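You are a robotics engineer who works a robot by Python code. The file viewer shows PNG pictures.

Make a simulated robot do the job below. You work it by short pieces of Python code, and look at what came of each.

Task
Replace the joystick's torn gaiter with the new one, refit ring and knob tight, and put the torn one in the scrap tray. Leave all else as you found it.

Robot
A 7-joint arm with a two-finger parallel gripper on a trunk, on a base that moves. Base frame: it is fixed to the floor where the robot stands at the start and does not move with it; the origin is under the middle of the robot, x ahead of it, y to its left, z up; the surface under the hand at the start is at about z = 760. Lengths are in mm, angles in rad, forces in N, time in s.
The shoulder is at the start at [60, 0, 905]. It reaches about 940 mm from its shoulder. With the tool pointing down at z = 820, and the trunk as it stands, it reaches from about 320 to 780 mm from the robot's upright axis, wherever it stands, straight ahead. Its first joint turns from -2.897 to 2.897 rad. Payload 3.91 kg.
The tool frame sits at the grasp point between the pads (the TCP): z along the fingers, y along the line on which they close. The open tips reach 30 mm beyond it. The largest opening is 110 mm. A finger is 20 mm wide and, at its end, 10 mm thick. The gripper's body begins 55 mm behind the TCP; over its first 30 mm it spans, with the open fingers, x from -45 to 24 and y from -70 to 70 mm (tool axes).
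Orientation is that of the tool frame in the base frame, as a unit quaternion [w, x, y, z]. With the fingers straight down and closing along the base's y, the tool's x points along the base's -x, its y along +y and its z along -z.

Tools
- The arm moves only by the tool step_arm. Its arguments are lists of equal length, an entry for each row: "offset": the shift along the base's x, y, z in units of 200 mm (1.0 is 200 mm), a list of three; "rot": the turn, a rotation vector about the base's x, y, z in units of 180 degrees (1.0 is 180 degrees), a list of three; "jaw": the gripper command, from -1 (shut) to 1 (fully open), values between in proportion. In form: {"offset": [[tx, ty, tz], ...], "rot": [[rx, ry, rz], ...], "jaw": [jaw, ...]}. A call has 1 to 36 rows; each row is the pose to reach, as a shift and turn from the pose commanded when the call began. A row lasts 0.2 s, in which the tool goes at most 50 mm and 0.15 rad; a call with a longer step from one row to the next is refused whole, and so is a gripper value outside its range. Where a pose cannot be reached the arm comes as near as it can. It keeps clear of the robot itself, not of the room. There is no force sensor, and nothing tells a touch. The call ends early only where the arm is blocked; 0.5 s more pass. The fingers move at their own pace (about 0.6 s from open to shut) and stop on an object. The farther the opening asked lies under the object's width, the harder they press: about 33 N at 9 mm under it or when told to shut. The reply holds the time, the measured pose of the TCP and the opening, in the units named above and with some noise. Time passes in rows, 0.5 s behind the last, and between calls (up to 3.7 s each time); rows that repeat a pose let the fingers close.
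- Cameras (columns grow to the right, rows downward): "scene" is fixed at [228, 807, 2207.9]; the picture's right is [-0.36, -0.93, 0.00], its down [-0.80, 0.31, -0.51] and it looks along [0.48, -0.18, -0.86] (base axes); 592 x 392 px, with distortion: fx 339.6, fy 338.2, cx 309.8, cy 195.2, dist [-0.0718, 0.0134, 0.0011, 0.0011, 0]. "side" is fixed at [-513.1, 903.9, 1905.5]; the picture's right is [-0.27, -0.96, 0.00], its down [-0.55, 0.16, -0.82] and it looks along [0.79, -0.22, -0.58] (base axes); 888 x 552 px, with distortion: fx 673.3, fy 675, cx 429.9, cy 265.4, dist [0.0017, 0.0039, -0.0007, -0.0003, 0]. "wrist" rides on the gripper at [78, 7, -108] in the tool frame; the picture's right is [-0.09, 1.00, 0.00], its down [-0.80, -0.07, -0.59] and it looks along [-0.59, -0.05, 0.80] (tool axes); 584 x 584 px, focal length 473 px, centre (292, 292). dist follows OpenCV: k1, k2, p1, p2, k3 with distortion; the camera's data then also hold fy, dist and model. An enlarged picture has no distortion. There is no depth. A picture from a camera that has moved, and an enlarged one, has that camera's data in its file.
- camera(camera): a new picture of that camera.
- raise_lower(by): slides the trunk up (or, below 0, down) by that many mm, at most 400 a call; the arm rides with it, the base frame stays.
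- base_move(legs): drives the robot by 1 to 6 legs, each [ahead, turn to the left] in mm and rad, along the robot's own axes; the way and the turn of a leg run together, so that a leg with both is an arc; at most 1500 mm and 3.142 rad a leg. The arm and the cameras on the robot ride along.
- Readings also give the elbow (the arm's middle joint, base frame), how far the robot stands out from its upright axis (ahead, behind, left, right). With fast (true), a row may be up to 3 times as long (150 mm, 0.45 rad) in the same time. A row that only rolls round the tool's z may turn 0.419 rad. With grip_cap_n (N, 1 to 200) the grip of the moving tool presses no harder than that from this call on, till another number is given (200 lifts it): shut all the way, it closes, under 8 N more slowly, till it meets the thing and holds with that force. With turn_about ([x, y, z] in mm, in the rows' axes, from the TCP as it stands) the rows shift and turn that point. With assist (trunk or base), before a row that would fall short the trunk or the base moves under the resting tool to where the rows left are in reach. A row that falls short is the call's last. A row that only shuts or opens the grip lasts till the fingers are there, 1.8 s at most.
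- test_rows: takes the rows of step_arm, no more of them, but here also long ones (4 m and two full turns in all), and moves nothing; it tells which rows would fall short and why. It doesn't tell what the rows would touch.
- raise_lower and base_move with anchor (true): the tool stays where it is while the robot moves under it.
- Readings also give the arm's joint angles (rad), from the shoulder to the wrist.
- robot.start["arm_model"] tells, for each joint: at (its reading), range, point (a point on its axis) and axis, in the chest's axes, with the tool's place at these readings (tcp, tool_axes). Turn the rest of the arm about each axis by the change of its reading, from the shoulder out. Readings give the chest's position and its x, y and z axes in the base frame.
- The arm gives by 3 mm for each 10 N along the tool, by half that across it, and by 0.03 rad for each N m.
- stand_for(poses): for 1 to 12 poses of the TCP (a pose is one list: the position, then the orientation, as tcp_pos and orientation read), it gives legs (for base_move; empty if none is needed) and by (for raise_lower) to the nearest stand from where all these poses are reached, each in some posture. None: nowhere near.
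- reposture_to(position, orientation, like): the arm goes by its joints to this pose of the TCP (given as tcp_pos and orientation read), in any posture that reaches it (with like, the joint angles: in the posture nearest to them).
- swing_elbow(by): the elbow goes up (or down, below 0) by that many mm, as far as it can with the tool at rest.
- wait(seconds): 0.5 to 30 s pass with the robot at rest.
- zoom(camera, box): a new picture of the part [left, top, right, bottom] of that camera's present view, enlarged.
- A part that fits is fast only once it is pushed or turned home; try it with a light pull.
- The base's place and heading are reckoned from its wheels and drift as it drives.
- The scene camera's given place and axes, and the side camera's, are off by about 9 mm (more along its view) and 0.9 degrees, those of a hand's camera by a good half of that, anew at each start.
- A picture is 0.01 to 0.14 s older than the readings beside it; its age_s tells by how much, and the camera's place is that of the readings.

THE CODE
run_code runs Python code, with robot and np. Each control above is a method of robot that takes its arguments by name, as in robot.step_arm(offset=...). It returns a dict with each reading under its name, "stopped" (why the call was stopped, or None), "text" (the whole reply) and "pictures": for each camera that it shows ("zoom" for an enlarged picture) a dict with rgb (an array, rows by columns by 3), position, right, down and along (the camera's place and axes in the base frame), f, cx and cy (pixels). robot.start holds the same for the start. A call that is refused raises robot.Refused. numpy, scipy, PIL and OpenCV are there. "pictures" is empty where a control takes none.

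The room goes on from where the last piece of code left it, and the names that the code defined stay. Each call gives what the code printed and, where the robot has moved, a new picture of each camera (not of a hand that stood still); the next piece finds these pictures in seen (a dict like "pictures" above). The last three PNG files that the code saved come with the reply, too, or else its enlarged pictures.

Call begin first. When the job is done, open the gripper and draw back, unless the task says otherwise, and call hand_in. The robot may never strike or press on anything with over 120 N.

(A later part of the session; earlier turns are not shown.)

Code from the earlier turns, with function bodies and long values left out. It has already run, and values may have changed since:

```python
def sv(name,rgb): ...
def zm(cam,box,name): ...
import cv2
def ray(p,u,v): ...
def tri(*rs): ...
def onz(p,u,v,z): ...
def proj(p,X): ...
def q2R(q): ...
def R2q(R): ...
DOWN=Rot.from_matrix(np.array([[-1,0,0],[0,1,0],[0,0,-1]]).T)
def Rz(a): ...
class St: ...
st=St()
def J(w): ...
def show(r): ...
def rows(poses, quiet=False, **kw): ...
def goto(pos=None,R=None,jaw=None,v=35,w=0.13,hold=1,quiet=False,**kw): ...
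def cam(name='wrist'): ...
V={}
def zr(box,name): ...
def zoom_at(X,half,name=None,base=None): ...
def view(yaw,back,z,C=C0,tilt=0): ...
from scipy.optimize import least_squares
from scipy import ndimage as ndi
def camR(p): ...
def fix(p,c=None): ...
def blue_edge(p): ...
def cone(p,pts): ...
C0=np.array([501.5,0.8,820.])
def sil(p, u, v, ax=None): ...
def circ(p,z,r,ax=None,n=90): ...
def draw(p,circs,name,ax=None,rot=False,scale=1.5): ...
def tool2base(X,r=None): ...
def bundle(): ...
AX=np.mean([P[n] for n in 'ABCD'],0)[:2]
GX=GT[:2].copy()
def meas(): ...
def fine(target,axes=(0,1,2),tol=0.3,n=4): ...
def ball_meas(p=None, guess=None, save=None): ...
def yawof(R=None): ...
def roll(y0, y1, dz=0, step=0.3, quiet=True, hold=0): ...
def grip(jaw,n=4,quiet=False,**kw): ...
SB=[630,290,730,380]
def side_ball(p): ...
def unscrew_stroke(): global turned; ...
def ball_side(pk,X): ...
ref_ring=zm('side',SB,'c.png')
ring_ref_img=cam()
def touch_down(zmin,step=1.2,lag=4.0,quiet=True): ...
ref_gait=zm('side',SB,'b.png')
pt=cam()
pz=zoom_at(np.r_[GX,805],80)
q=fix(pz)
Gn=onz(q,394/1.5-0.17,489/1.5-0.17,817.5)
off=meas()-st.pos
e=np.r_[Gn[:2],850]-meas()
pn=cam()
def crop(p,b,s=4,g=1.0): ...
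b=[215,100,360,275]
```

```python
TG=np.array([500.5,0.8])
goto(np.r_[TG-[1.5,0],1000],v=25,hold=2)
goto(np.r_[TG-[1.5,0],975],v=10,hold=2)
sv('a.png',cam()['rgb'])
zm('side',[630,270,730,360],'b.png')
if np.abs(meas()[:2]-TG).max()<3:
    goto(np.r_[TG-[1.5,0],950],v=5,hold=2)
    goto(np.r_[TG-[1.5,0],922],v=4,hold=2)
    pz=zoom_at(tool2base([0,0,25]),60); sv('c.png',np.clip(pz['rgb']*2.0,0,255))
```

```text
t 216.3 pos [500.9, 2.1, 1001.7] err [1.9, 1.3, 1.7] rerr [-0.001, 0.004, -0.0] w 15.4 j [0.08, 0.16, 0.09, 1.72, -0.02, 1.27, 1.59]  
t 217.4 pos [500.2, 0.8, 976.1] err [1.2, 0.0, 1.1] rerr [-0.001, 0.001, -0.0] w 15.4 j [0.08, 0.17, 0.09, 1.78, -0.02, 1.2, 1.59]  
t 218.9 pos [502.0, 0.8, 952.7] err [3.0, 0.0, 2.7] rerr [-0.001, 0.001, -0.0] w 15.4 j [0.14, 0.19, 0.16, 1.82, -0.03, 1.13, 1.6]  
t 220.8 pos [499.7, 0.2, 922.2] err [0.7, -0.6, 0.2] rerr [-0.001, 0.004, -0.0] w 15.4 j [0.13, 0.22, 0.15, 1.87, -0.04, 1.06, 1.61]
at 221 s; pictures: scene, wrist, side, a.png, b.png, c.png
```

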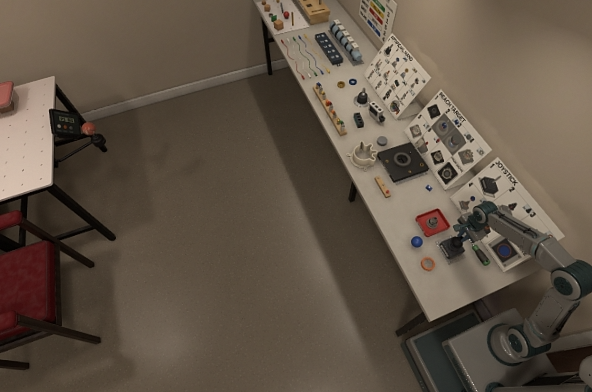

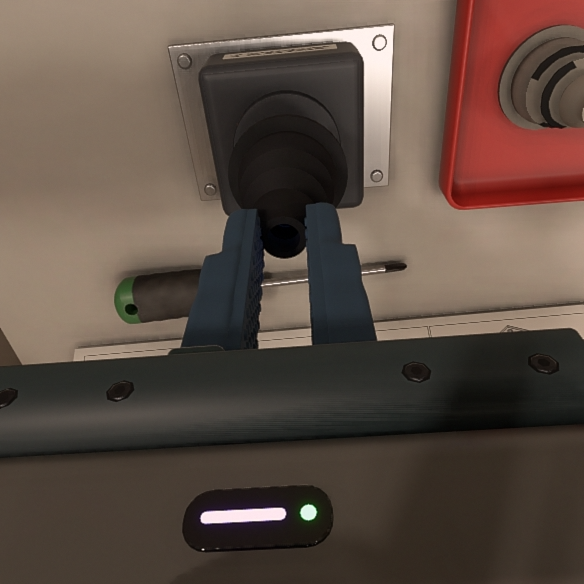

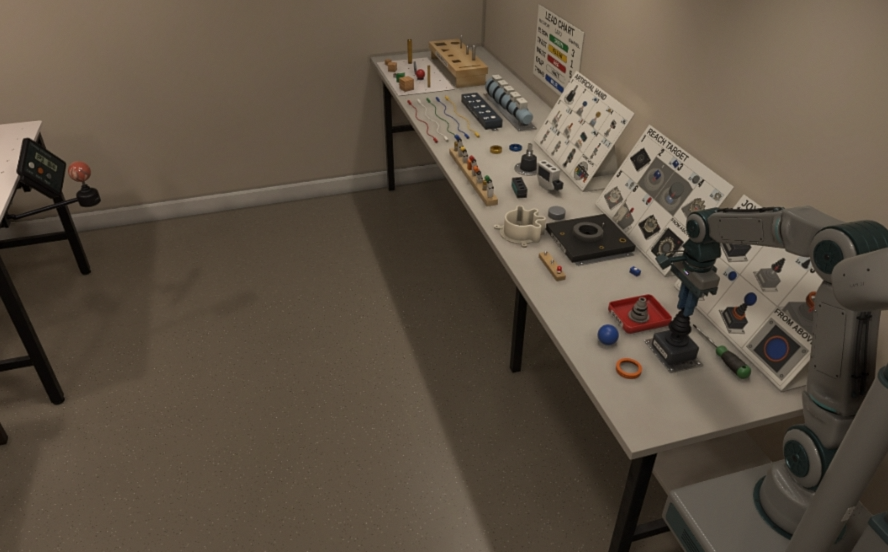

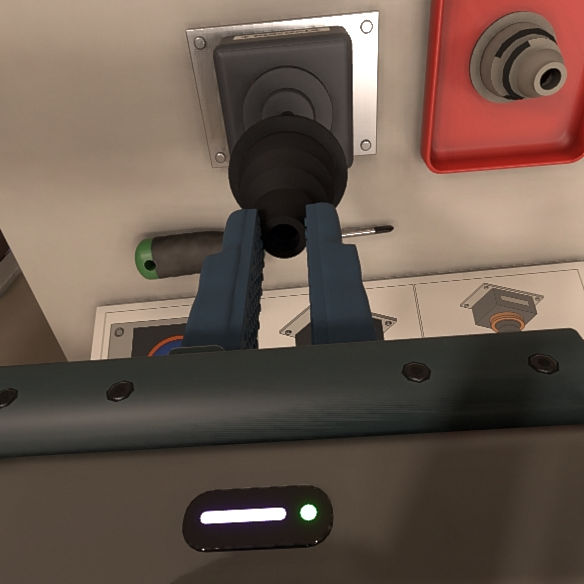

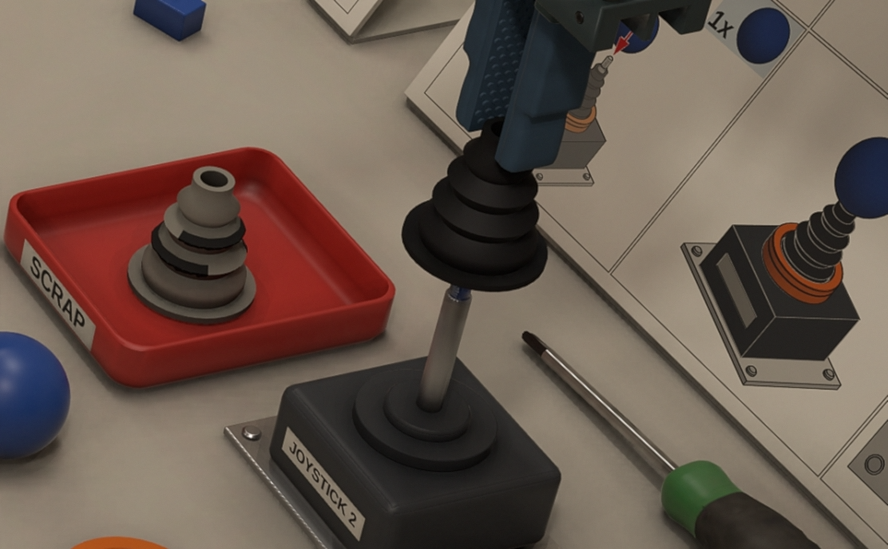

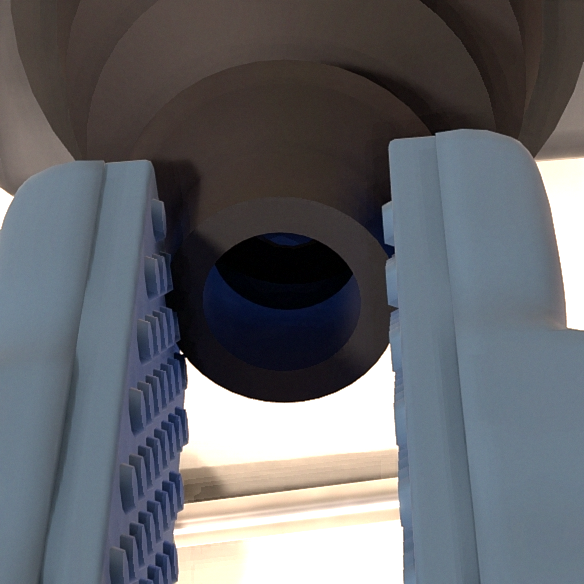

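```python
goto(st.pos+[0.4,0.2,-6],v=2,hold=1)
def stepdown(ztarget,step,lag=4.0,xy=None):
    log=[]
    while st.pos[2]-step>=ztarget-1e-6:
        goto(st.pos-[0,0,step],v=2.5,hold=0,quiet=True); m=meas(); log.append((round(float(st.pos[2]),1),m.tolist()))
        if m[2]-st.pos[2]>lag: 
            for l in log: print(l)
            return True
    for l in log: print(l)
    return False
hit=stepdown(906,2.5)
pz=zoom_at(tool2base([0,0,25]),60); sv('a.png',np.clip(pz['rgb']*2.0,0,255))
if not hit: hit=stepdown(884,1.8,lag=4.5)
print(hit)
pz=zoom_at(tool2base([0,0,25]),60); sv('b.png',np.clip(pz['rgb']*2.0,0,255))
pz=zm('side',SB,'c.png'); sv('c.png',np.clip(pz['rgb']*1.7,0,255))
```

```text
t 222.0 pos [501.1, 0.3, 918.0] err [1.7, -0.7, 2.0] rerr [-0.001, 0.001, -0.0] w 15.4 j [0.13, 0.22, 0.15, 1.88, -0.04, 1.04, 1.61]  
(913.5, [500.6, 0.7, 915.1])
(911.0, [500.7, 0.1, 911.7])
(908.5, [499.6, 1.3, 910.7])
(906.0, [501.0, 1.2, 905.1])
(904.2, [500.3, 2.6, 906.3])
(902.4, [500.4, 1.3, 903.2])
(900.6, [502.0, 1.4, 902.1])
(898.8, [501.5, 1.0, 901.1])
(897.0, [500.5, 1.7, 898.5])
(895.2, [501.5, 1.5, 895.8])
(893.4, [499.9, 0.6, 894.4])
(891.6, [501.3, 0.2, 894.1])
(889.8, [500.4, 1.9, 891.4])
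(888.0, [500.3, 1.9, 891.4])
(886.2, [500.6, 1.9, 891.2])
True
at 230 s; pictures: scene, wrist, side, a.png, b.png, c.png
```

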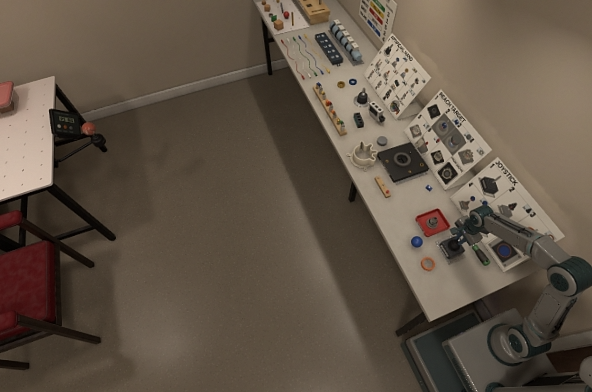

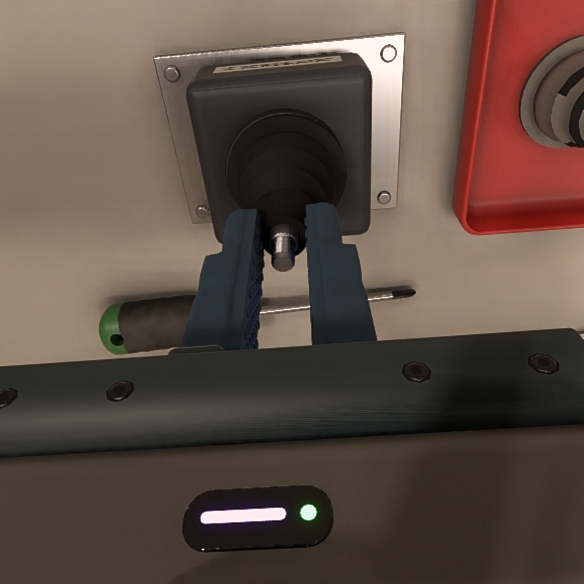

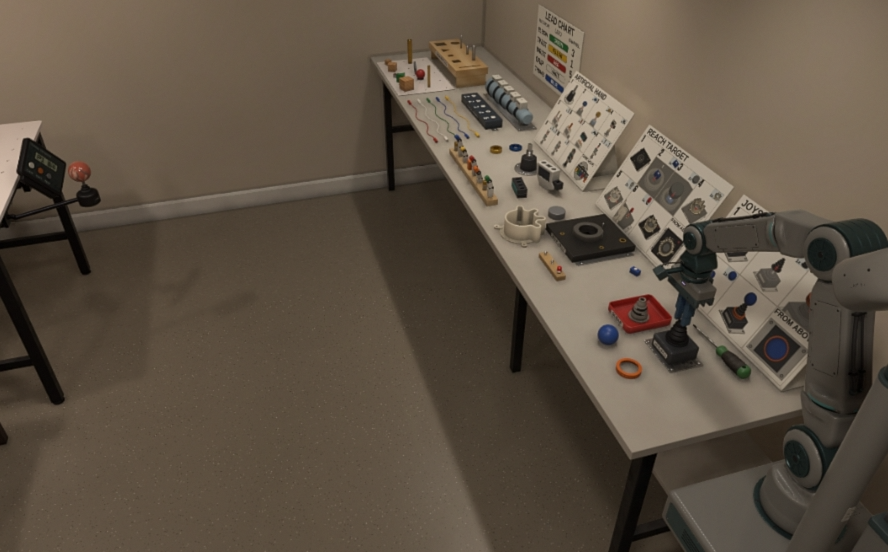

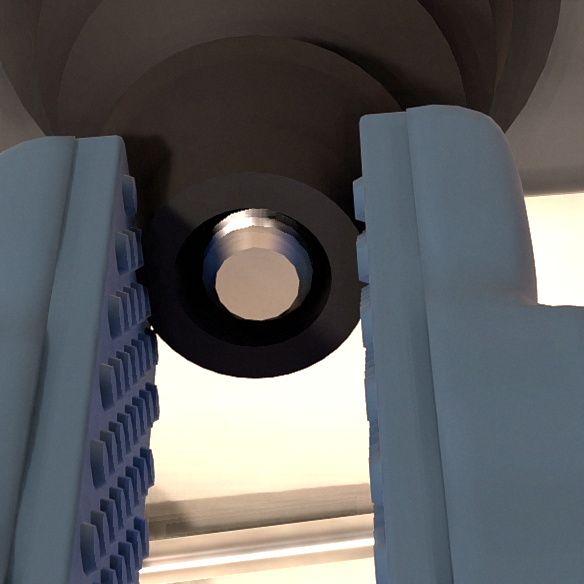

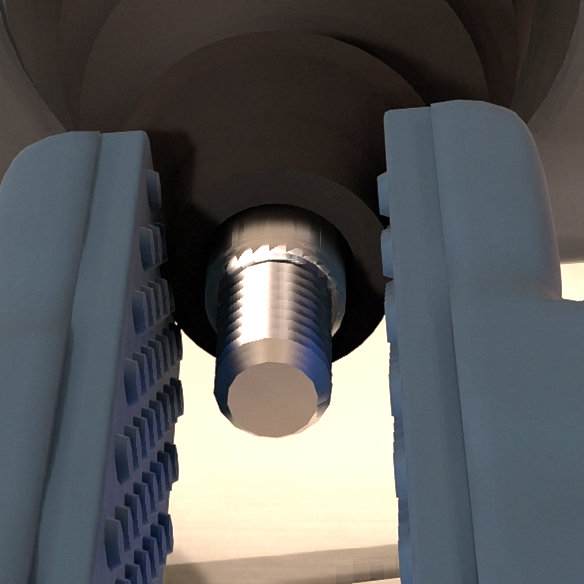

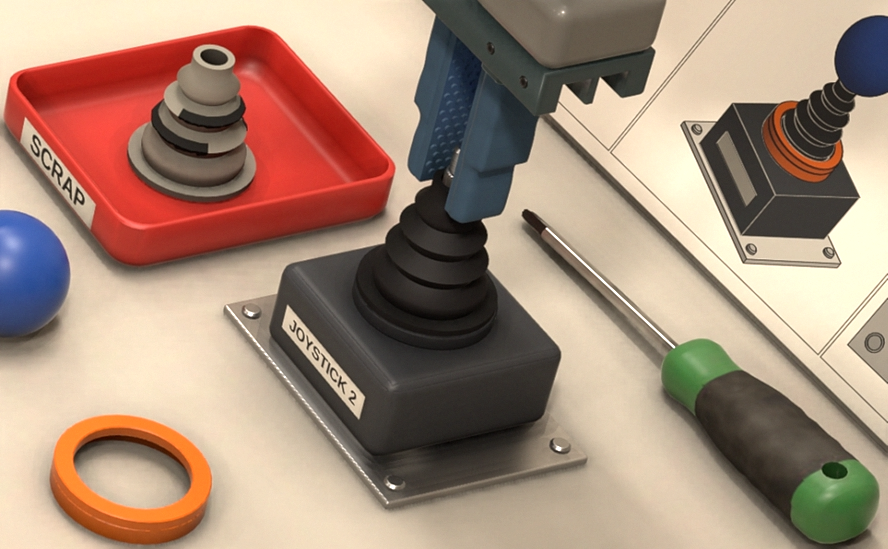

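```python
goto(st.pos+[0,0,2.5],hold=1)
grip(J(24),n=2,quiet=True); grip(J(50),n=2,quiet=True)
goto(st.pos+[0,0,65],v=12)
pz=zoom_at(np.r_[AX,830],75); sv('a.png',np.clip(pz['rgb']*2.0,0,255))
goto([510,110,960],jaw=1)
pn=zm('side',SB,'b.png')
b=[330,130,530,370]
sv('b.png',np.hstack([crop(ref_gait,b,3,1.5),crop(pn,b,3,2.0)]))
view(-np.pi/2,125,890,C=C0,tilt=0.85); V['l']=(zoom_at(np.r_[AX,840],135),st.last)
b=[150,90,420,470]
sv('c.png',np.rot90(np.hstack([crop(V['l'][0],b,2,2.2),crop(V['k'][0],b,2,1.6)]),2))
```

```text
t 230.1 pos [500.8, 1.9, 891.1] err [1.4, 0.9, 2.4] rerr [-0.003, 0.003, 0.003] w 15.4 j [0.12, 0.26, 0.15, 1.92, -0.05, 0.98, 1.61]  
t 233.4 pos [501.4, 1.1, 954.8] err [2.0, 0.1, 1.1] rerr [-0.003, 0.003, 0.003] w 50.3 j [0.12, 0.19, 0.14, 1.81, -0.03, 1.14, 1.6]  
t 234.8 pos [510.7, 110.0, 961.1] err [0.7, 0.0, 1.1] rerr [-0.003, 0.003, 0.003] w 110.2 j [-0.06, 0.24, 0.22, 1.72, -0.06, 1.18, 1.86]  
t 236.9 pos [502.4, 126.1, 891.6] err [0.9, 0.3, 1.6] rerr [0.002, -0.004, -0.003] w 110.2 j [-0.46, 0.54, 0.14, 1.7, -0.74, 1.52, 2.46]
at 237 s; pictures: scene, wrist, side, a.png, b.png, c.png
```

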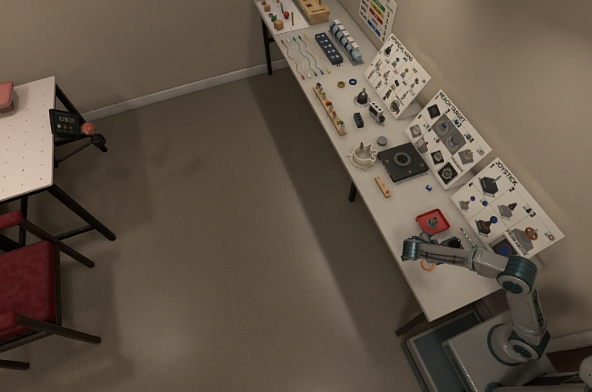

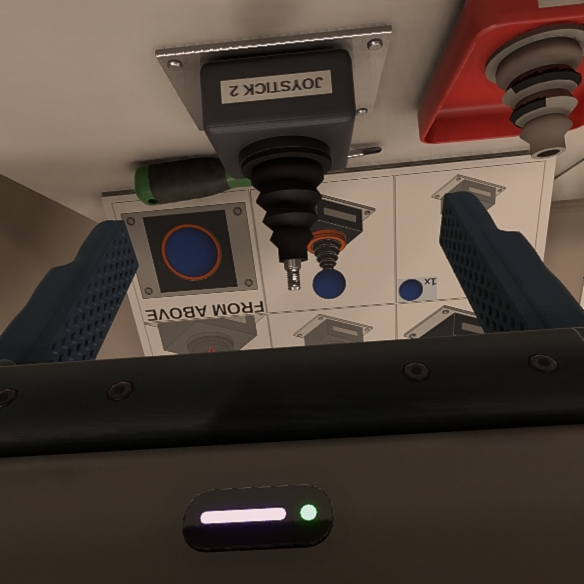

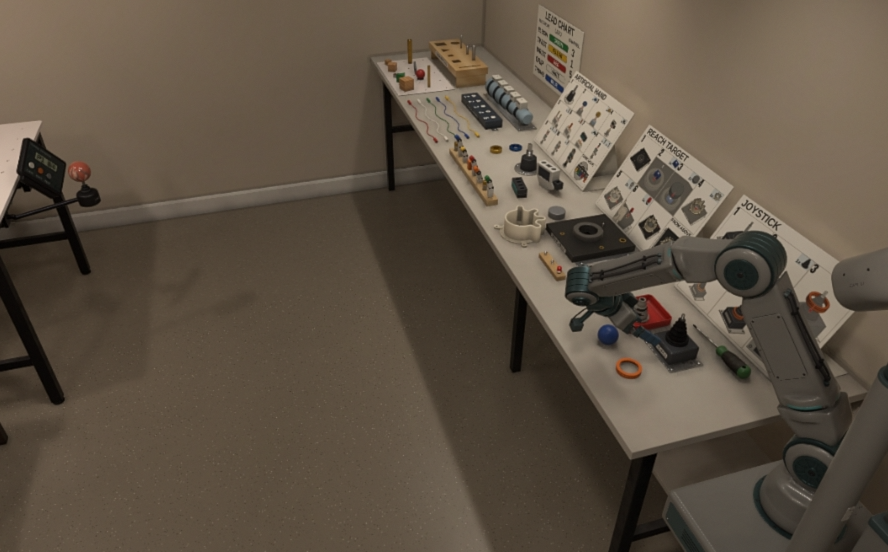

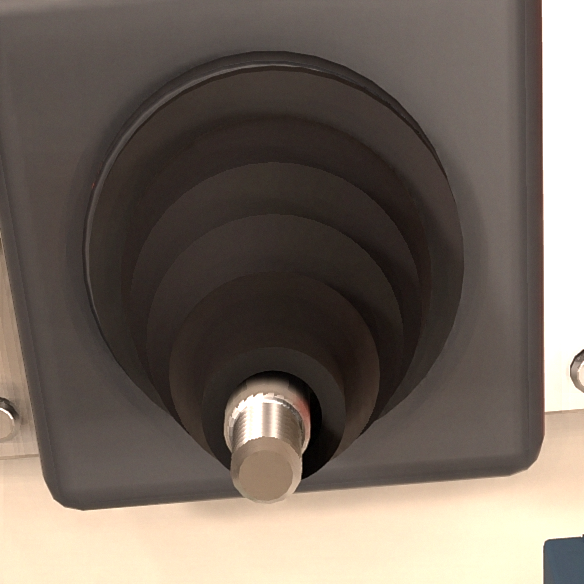

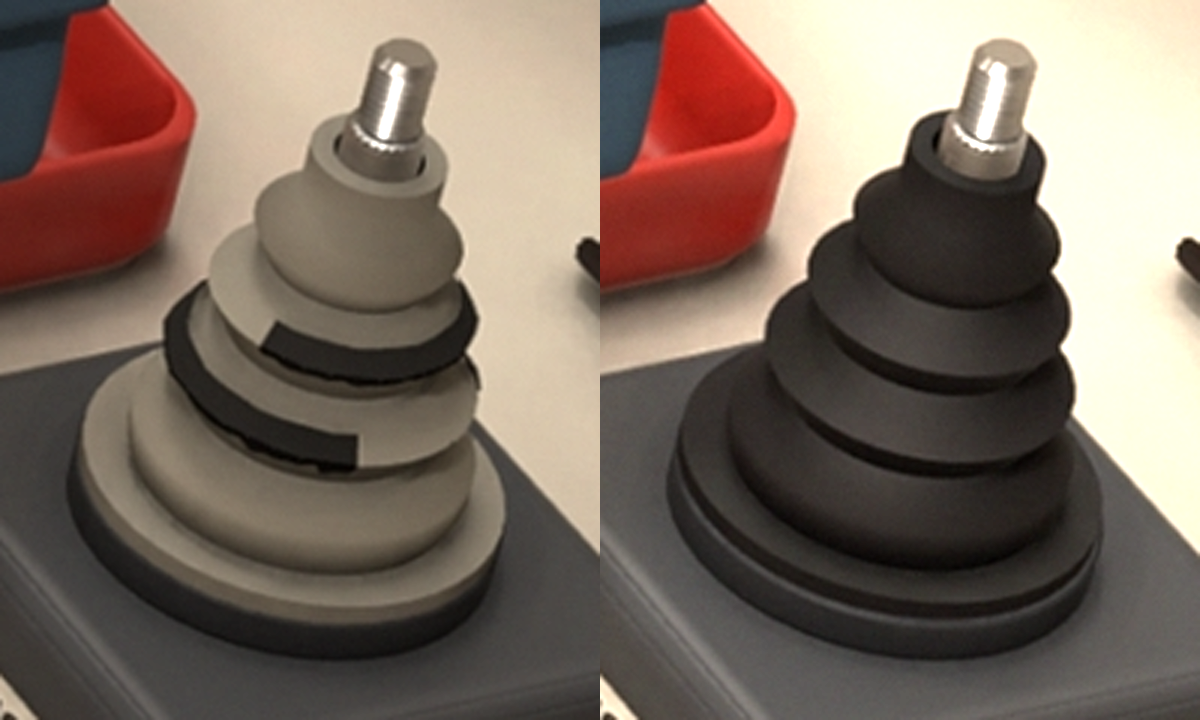

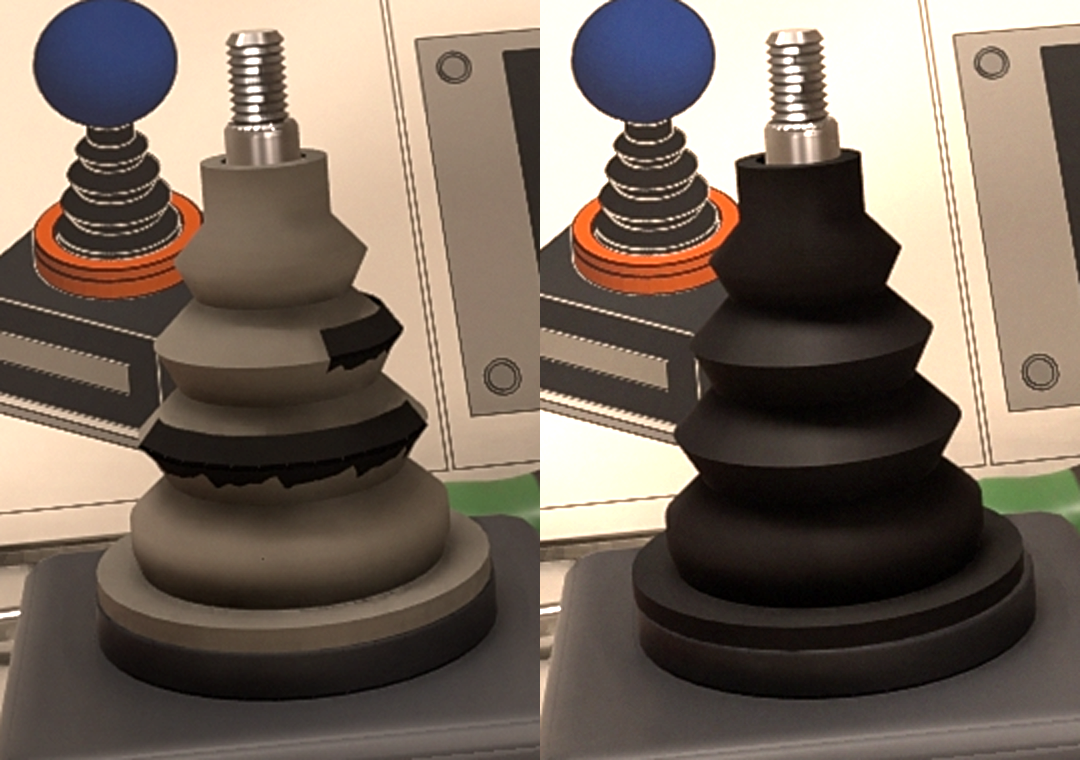

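```python
def orange_fit(p,z,r=29.5,guess=None):
    # centre of the ring from its inner top edge is awkward; use outer silhouette of a cylinder z[0]..z[1]
    a=p['rgb'].astype(float); m=(a[...,0]>1.7*a[...,1])&(a[...,1]>1.6*a[...,2])&(a[...,0]>45)
    m=ndi.binary_opening(m,iterations=1); l,n=ndi.label(m); k=np.argmax(ndi.sum(m,l,range(1,n+1)))+1; m=ndi.binary_fill_holes(l==k)
    c=max(cv2.findContours(m.astype(np.uint8),cv2.RETR_EXTERNAL,cv2.CHAIN_APPROX_NONE)[0],key=len)[::3,0,:].astype(float)
    q=fix(p)
    def rs(x):
        out=[]
        for u,v in c:
            A=onz(q,u,v,z[0])[:2]-x[:2]; B=onz(q,u,v,z[1])[:2]-x[:2]; d=B-A; t=np.clip(-(A@d)/(d@d),0,1)
            out.append(np.linalg.norm(A+t*d)-x[2])
        return np.array(out)
    s=least_squares(rs,np.r_[guess,r],loss='soft_l1',f_scale=0.2); print('ring',np.round(s.x,2).tolist(),round(np.std(s.fun),2)); return s.x
goto([495,135,940],Rz(-np.pi/2)*DOWN,jaw=J(85))
goto([478,135,835],v=20,hold=2)
pz=zoom_at([479,135,770],100,'a.png')
RG=orange_fit(pz,(762,774.7),guess=[479,135])
off=meas()-st.pos
goto(np.r_[RG[:2],805]-[off[0]*0.5+0.6,off[1]*0.5,1.2],v=10,hold=2)
e=np.r_[RG[:2],805]-meas()
goto(st.pos+0.5*e+[0,0,-9.5],v=4,hold=2,jaw=J(68))
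pz=zoom_at([479,135,770],120,'b.png'); orange_fit(pz,(762,774.7),guess=[479,135]);
```

```text
t 238.8 pos [495.9, 136.2, 941.3] err [0.9, 1.2, 1.3] rerr [-0.001, 0.001, -0.0] w 85.1 j [-0.09, 0.24, 0.26, 1.79, -0.07, 1.12, 1.93]  
t 240.5 pos [478.9, 135.4, 836.1] err [0.9, 0.4, 1.1] rerr [-0.003, 0.003, -0.0] w 85.1 j [-0.12, 0.34, 0.23, 1.99, -0.11, 0.83, 1.98]  
ring [478.16, 135.74, 28.83] 0.52
t 241.7 pos [477.8, 134.6, 805.8] err [0.7, -0.9, 2.0] rerr [-0.003, 0.003, -0.0] w 85.1 j [-0.1, 0.39, 0.26, 2.02, -0.14, 0.75, 2.01]  
t 242.8 pos [479.2, 136.6, 794.5] err [1.9, 0.5, 0.6] rerr [-0.003, 0.003, -0.0] w 68.0 j [-0.11, 0.41, 0.25, 2.03, -0.15, 0.72, 2.02]  
ring [478.33, 136.83, 28.51] 0.58
at 243 s; pictures: scene, wrist, side, a.png, b.png
```

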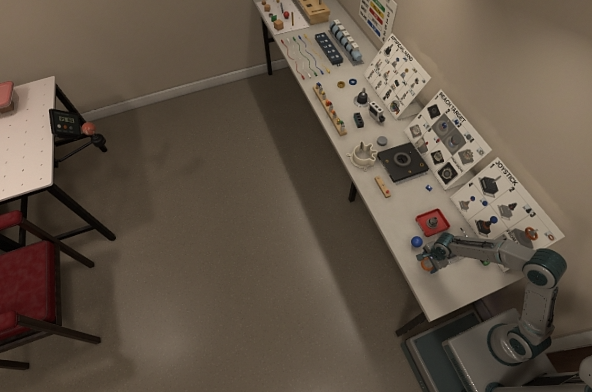

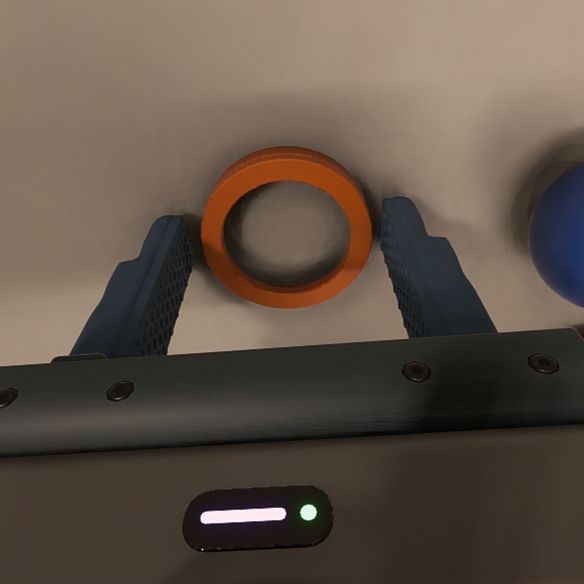

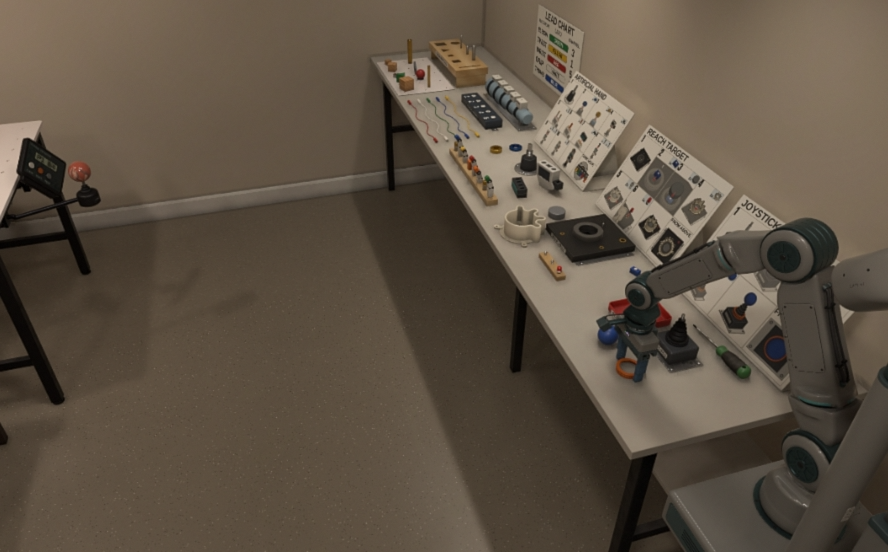

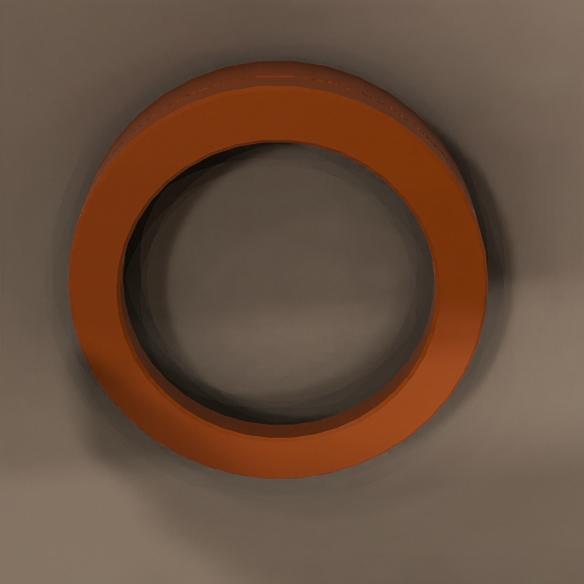

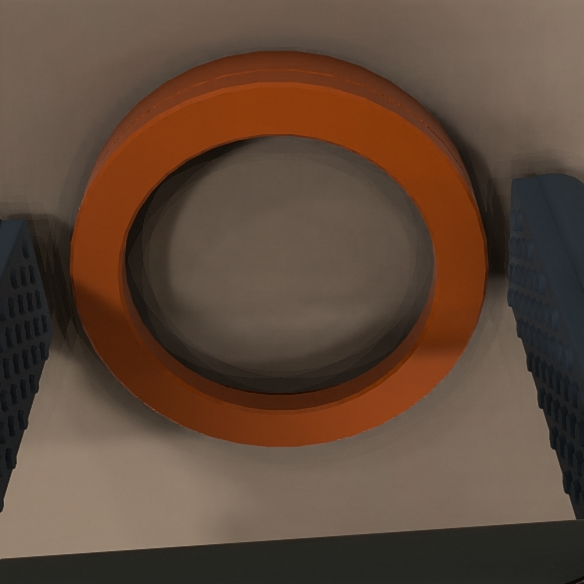

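```python
grip(-1,n=2)
goto(st.pos+[0,0,15],v=5)
goto([485,130,960],v=25,hold=2)
pn=cam(); b=[185,125,385,320]
sv('a.png',np.hstack([crop(ring_ref_img,b,3,1.3),crop(pn,b,3,1.3)]))
def ring_in_hand(p):
    # same nominal camera for both pictures: only pixels differ
    q=dict(pn); q['rgb']=p['rgb'].copy(); q['rgb'][:130]=0; q['rgb'][320:]=0; q['rgb'][:,:190]=0; q['rgb'][:,380:]=0
    a=q['rgb'].astype(float); m=(a[...,0]>1.7*a[...,1])&(a[...,1]>1.5*a[...,2])&(a[...,0]>35)
    m=ndi.binary_opening(m); ys,xs=np.nonzero(m); print(xs.min(),xs.max(),ys.min(),ys.max(),xs.mean().round(2),ys.mean().round(2))
ring_in_hand(ring_ref_img); ring_in_hand(pn)
```

```text
t 243.6 pos [479.3, 136.8, 794.3] err [2.0, 0.7, 0.4] rerr [-0.003, 0.003, -0.0] w 58.8 j [-0.11, 0.41, 0.25, 2.03, -0.15, 0.72, 2.02]  
t 244.6 pos [477.5, 136.6, 811.0] err [0.2, 0.5, 2.1] rerr [-0.003, 0.003, -0.0] w 58.8 j [-0.1, 0.38, 0.26, 2.02, -0.14, 0.76, 2.01]  
t 246.5 pos [484.9, 130.3, 961.2] err [-0.1, 0.3, 1.2] rerr [-0.003, 0.003, -0.0] w 58.8 j [-0.07, 0.2, 0.26, 1.79, -0.06, 1.17, 1.92]  
196 369 141 304 284.31 216.75
198 369 147 310 284.31 224.1
at 247 s; pictures: scene, wrist, side, a.png
```

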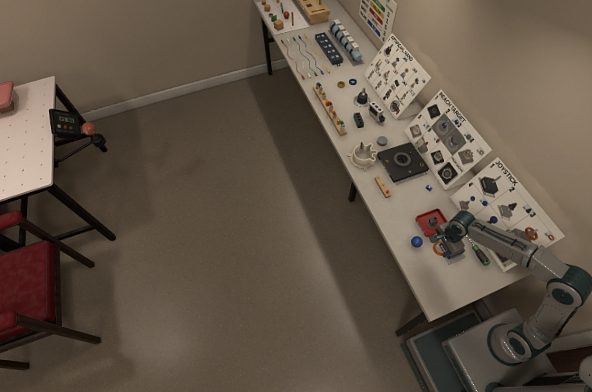

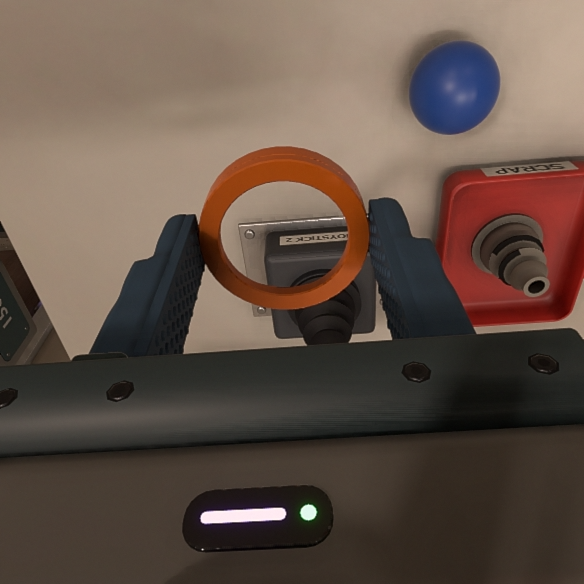

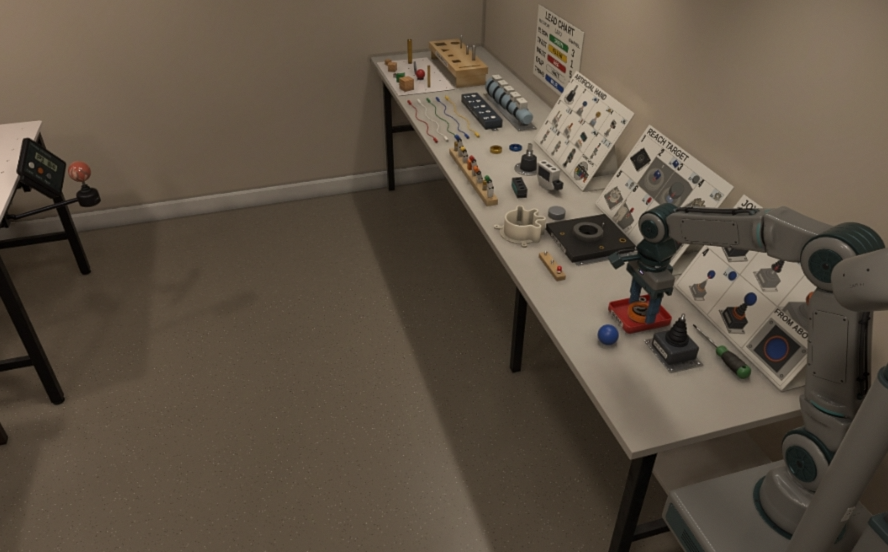

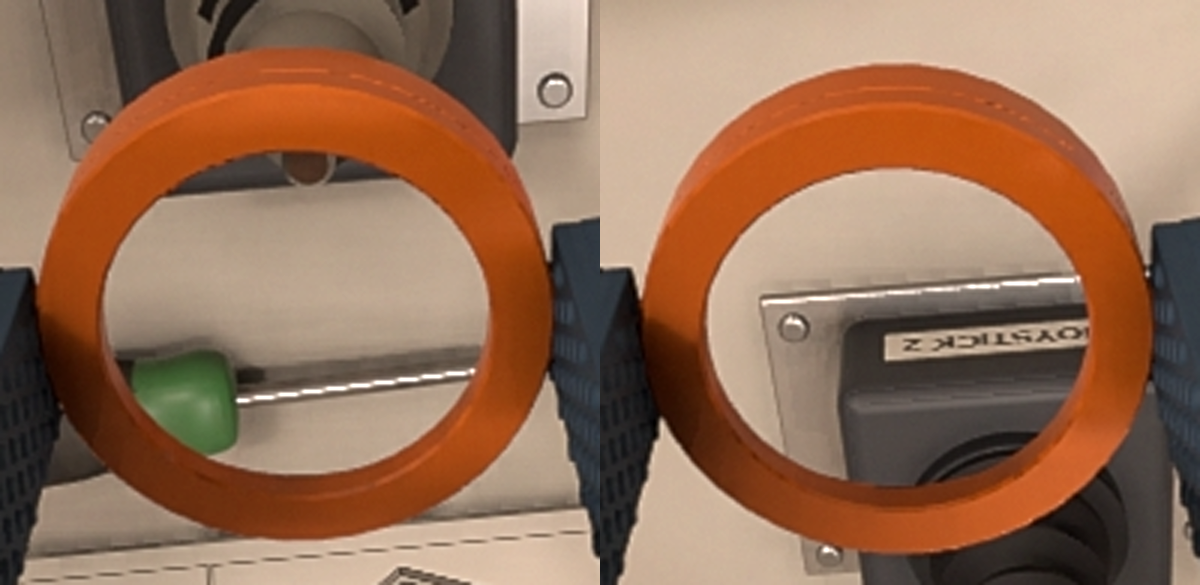

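```python
TR=np.array([500.5,1.6])
goto(np.r_[TR-[1.3,0],955],v=25,hold=1)
goto(np.r_[TR-[1.3,0],880],v=12,hold=1)
goto(np.r_[TR-[1.3,0],853],v=5,hold=2)
pz=zoom_at(tool2base([0,0,25]),125); sv('a.png',np.clip(pz['rgb']*1.7,0,255))
pz=zm('side',SB,'b.png'); sv('b.png',crop(pz,[300,150,600,400],3,1.7))
```

```text
t 248.4 pos [500.7, 1.8, 956.3] err [1.5, 0.2, 1.3] rerr [-0.003, 0.003, -0.0] w 58.8 j [0.12, 0.19, 0.14, 1.81, -0.03, 1.15, 1.6]  
t 250.3 pos [501.0, 1.9, 879.8] err [1.8, 0.3, -0.2] rerr [-0.003, 0.003, -0.0] w 58.8 j [0.1, 0.27, 0.13, 1.94, -0.04, 0.94, 1.61]  
t 252.0 pos [501.0, 2.7, 853.8] err [1.8, 1.1, 0.8] rerr [-0.003, 0.003, -0.0] w 58.8 j [0.13, 0.3, 0.16, 1.97, -0.07, 0.87, 1.63]
at 252 s; pictures: scene, wrist, side, a.png, b.png
```

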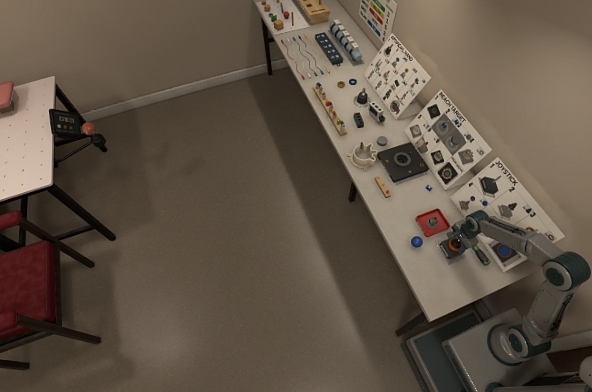

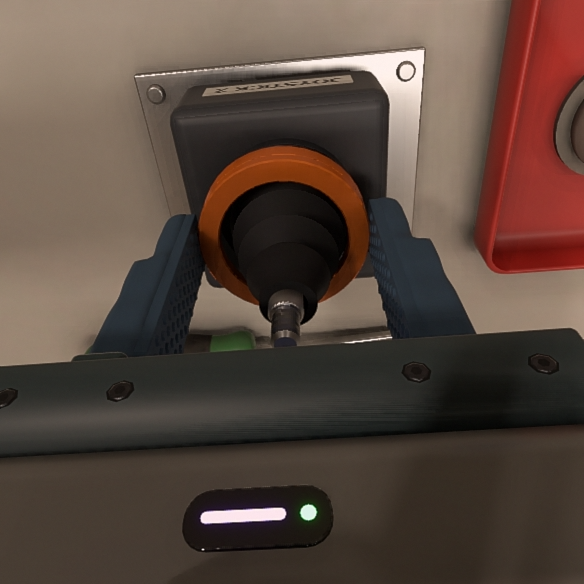

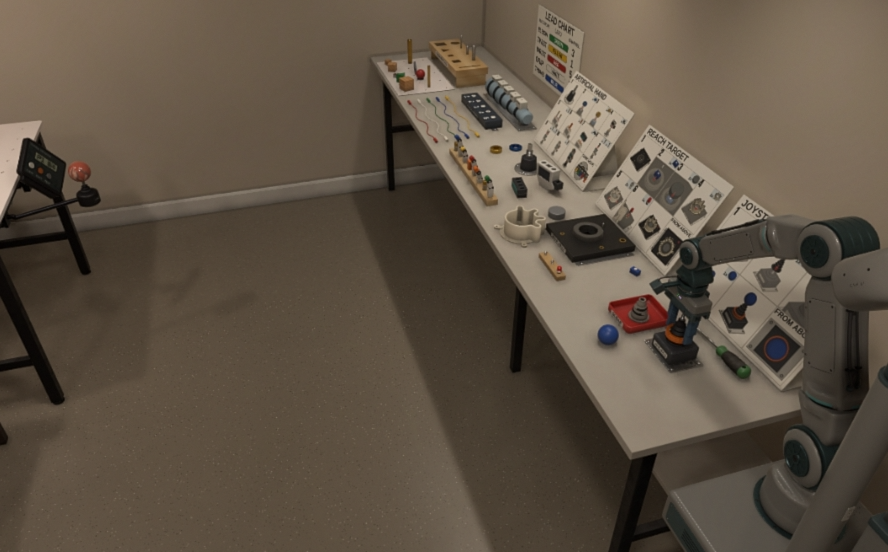

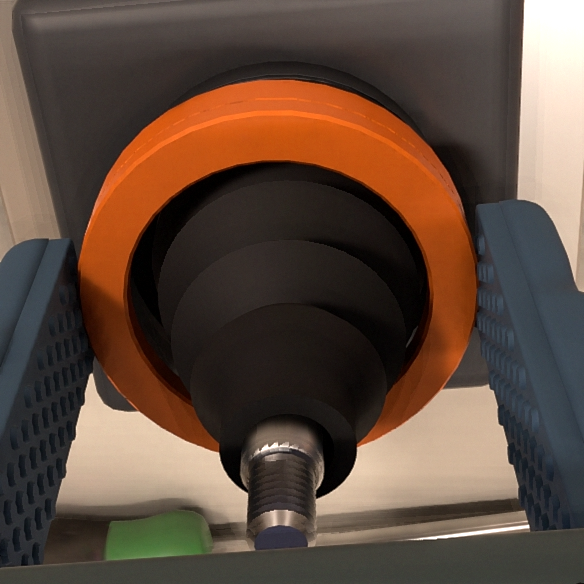

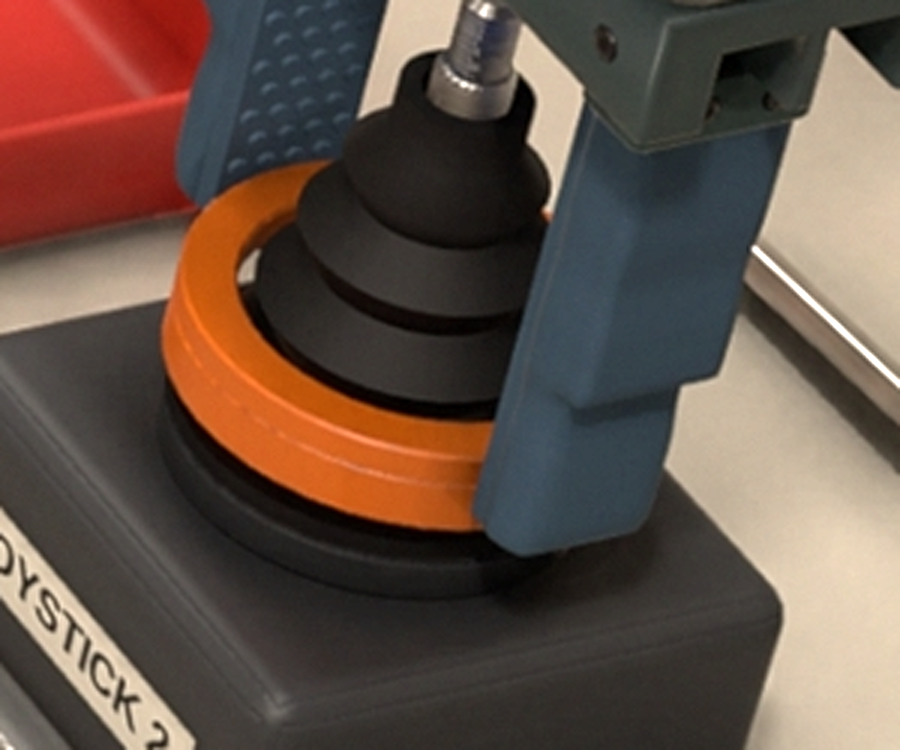

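```python
goto(st.pos+[0.4,-0.3,-4],v=2,hold=0)
hit=stepdown(833,1.5,lag=4.5); print(hit)
pz=zoom_at(tool2base([0,0,25]),125); sv('a.png',np.clip(pz['rgb']*1.7,0,255))
pz=zm('side',SB,'b.png'); b=[320,180,540,380]; sv('b.png',np.hstack([crop(ref_ring,b,3,1.7),crop(pz,b,3,1.7)]))
```

```text
t 252.9 pos [500.7, 1.8, 850.5] err [1.1, 0.5, 1.5] rerr [-0.003, 0.003, -0.0] w 58.8 j [0.13, 0.31, 0.16, 1.98, -0.07, 0.86, 1.64]  
(847.5, [500.1, 1.9, 849.3])
(846.0, [498.9, 1.9, 846.8])
(844.5, [501.0, 1.9, 845.2])
(843.0, [500.7, 2.2, 845.3])
(841.5, [501.2, 0.7, 843.2])
(840.0, [501.9, 1.6, 842.4])
(838.5, [500.6, 1.0, 841.0])
(837.0, [501.3, 1.3, 840.8])
(835.5, [501.0, 1.5, 840.0])
(834.0, [501.0, 1.6, 840.0])
True
at 258 s; pictures: scene, wrist, side, a.png, b.png
```

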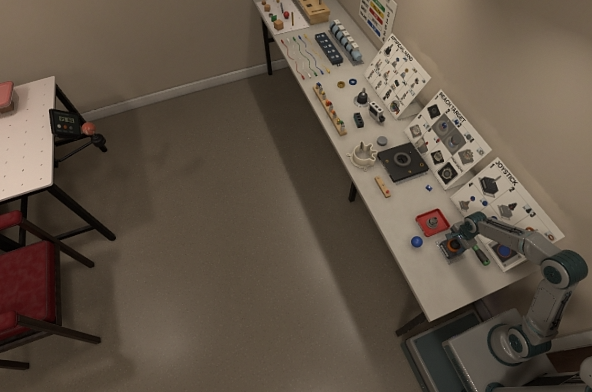

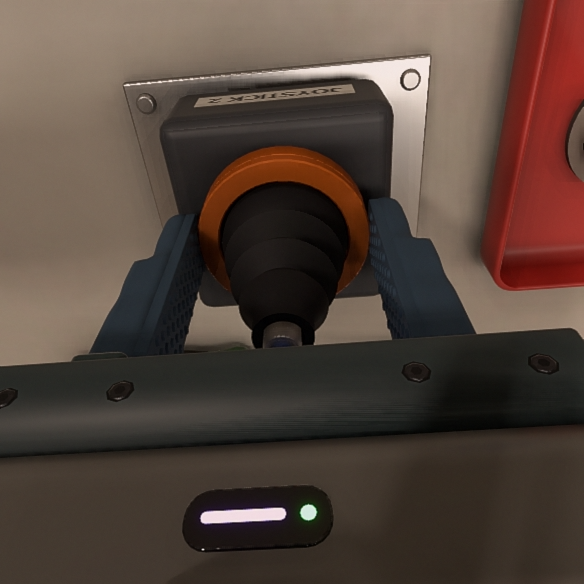

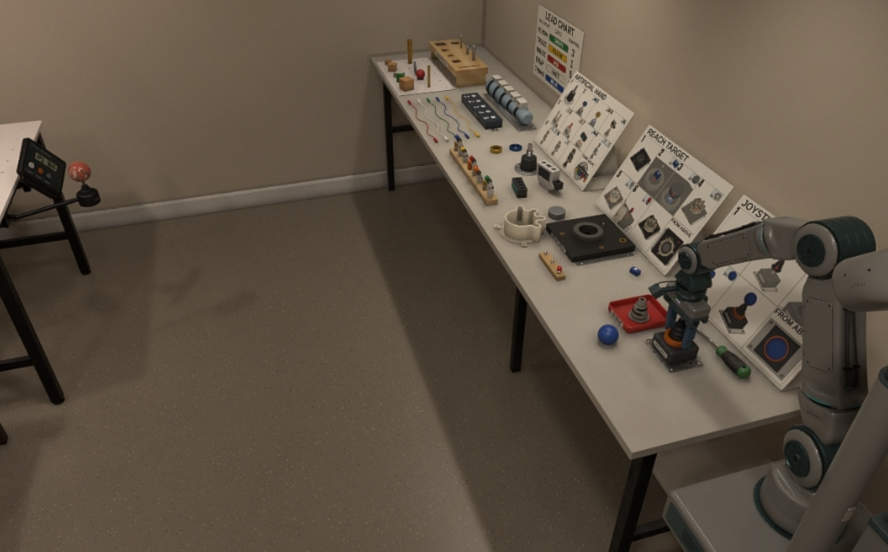

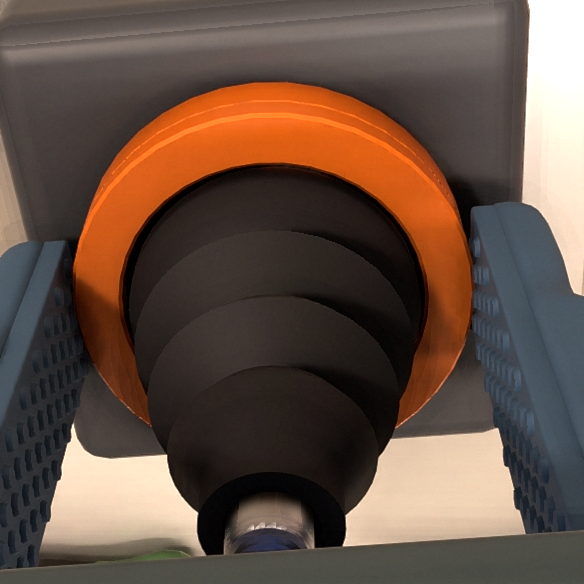

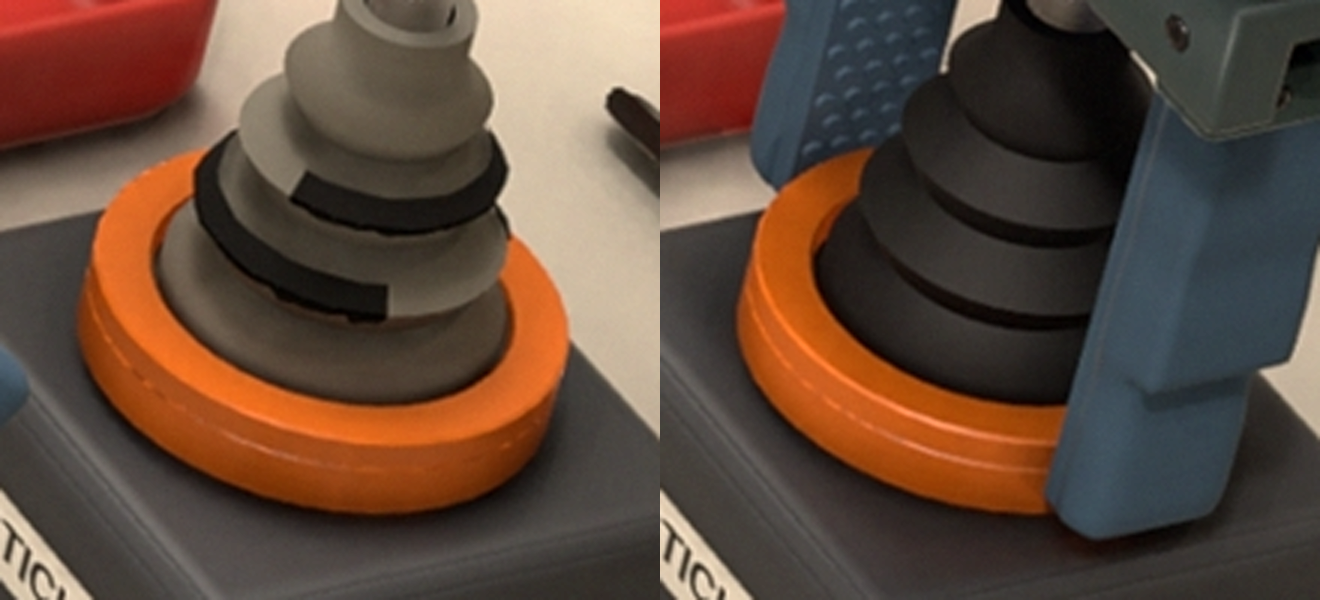

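```python
x,y=st.pos[:2]
goto([x,y,831.5],v=1.5,hold=2)
goto([x,y,838.5],v=2,hold=1)
goto([x,y,840.0],v=1,hold=1)
goto([x,y,840.8],v=1,hold=1)
goto([x,y,832],v=1.5,hold=2)
goto([x,y,837.5],v=2,hold=1)
grip(J(66),n=2); grip(J(85),n=2,quiet=True)
goto(st.pos+[0,0,110],v=15)
goto([520,120,960],jaw=1)
pz=zm('side',SB,'b.png'); b=[320,180,540,380]; sv('b.png',np.hstack([crop(ref_ring,b,3,1.7),crop(pz,b,3,1.7)]))
view(-np.pi/2,125,890,C=C0,tilt=0.85); V['m']=(zoom_at(np.r_[AX,840],135),st.last)
b=[150,90,420,470]
sv('c.png',np.rot90(np.hstack([crop(V['m'][0],b,2,1.8),crop(V['j'][0],b,2,1.6)]),2))
```

```text
t 258.8 pos [501.0, 1.6, 839.9] err [1.4, 0.3, 8.4] rerr [-0.001, 0.001, -0.0] w 58.8 j [0.13, 0.33, 0.16, 1.98, -0.07, 0.83, 1.64]  
t 259.9 pos [501.0, 1.5, 840.0] err [1.4, 0.2, 1.5] rerr [-0.001, 0.001, -0.0] w 58.8 j [0.13, 0.33, 0.16, 1.99, -0.07, 0.83, 1.64]  
t 260.6 pos [501.0, 1.5, 840.0] err [1.4, 0.2, 0.0] rerr [-0.003, 0.003, -0.0] w 58.8 j [0.13, 0.33, 0.16, 1.98, -0.07, 0.84, 1.64]  
t 261.1 pos [501.0, 1.5, 840.0] err [1.4, 0.2, -0.8] rerr [-0.003, 0.003, -0.0] w 58.8 j [0.13, 0.33, 0.16, 1.99, -0.07, 0.83, 1.64]  
t 262.8 pos [501.0, 1.5, 840.0] err [1.4, 0.2, 8.0] rerr [-0.001, 0.001, -0.0] w 58.8 j [0.13, 0.33, 0.16, 1.98, -0.07, 0.83, 1.64]  
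t 263.7 pos [501.0, 1.5, 840.0] err [1.4, 0.2, 2.5] rerr [-0.003, 0.003, -0.0] w 58.8 j [0.13, 0.33, 0.16, 1.98, -0.07, 0.84, 1.63]  
t 264.5 pos [502.0, -0.3, 841.5] err [2.4, -1.6, 4.0] rerr [-0.003, 0.003, -0.0] w 65.7 j [0.13, 0.33, 0.15, 1.98, -0.07, 0.83, 1.63]  
t 267.4 pos [501.2, 0.9, 947.3] err [1.6, -0.4, -0.2] rerr [-0.003, 0.003, -0.0] w 84.8 j [0.13, 0.2, 0.15, 1.83, -0.03, 1.12, 1.6]  
t 268.9 pos [521.6, 119.5, 962.6] err [1.6, -0.5, 2.6] rerr [-0.003, 0.003, -0.0] w 109.8 j [-0.07, 0.28, 0.22, 1.68, -0.07, 1.2, 1.88]  
t 271.0 pos [503.2, 124.7, 892.5] err [1.7, -1.1, 2.5] rerr [0.0, -0.007, 0.002] w 109.8 j [-0.46, 0.53, 0.14, 1.71, -0.74, 1.51, 2.46]
at 271 s; pictures: scene, wrist, side, b.png, c.png
```

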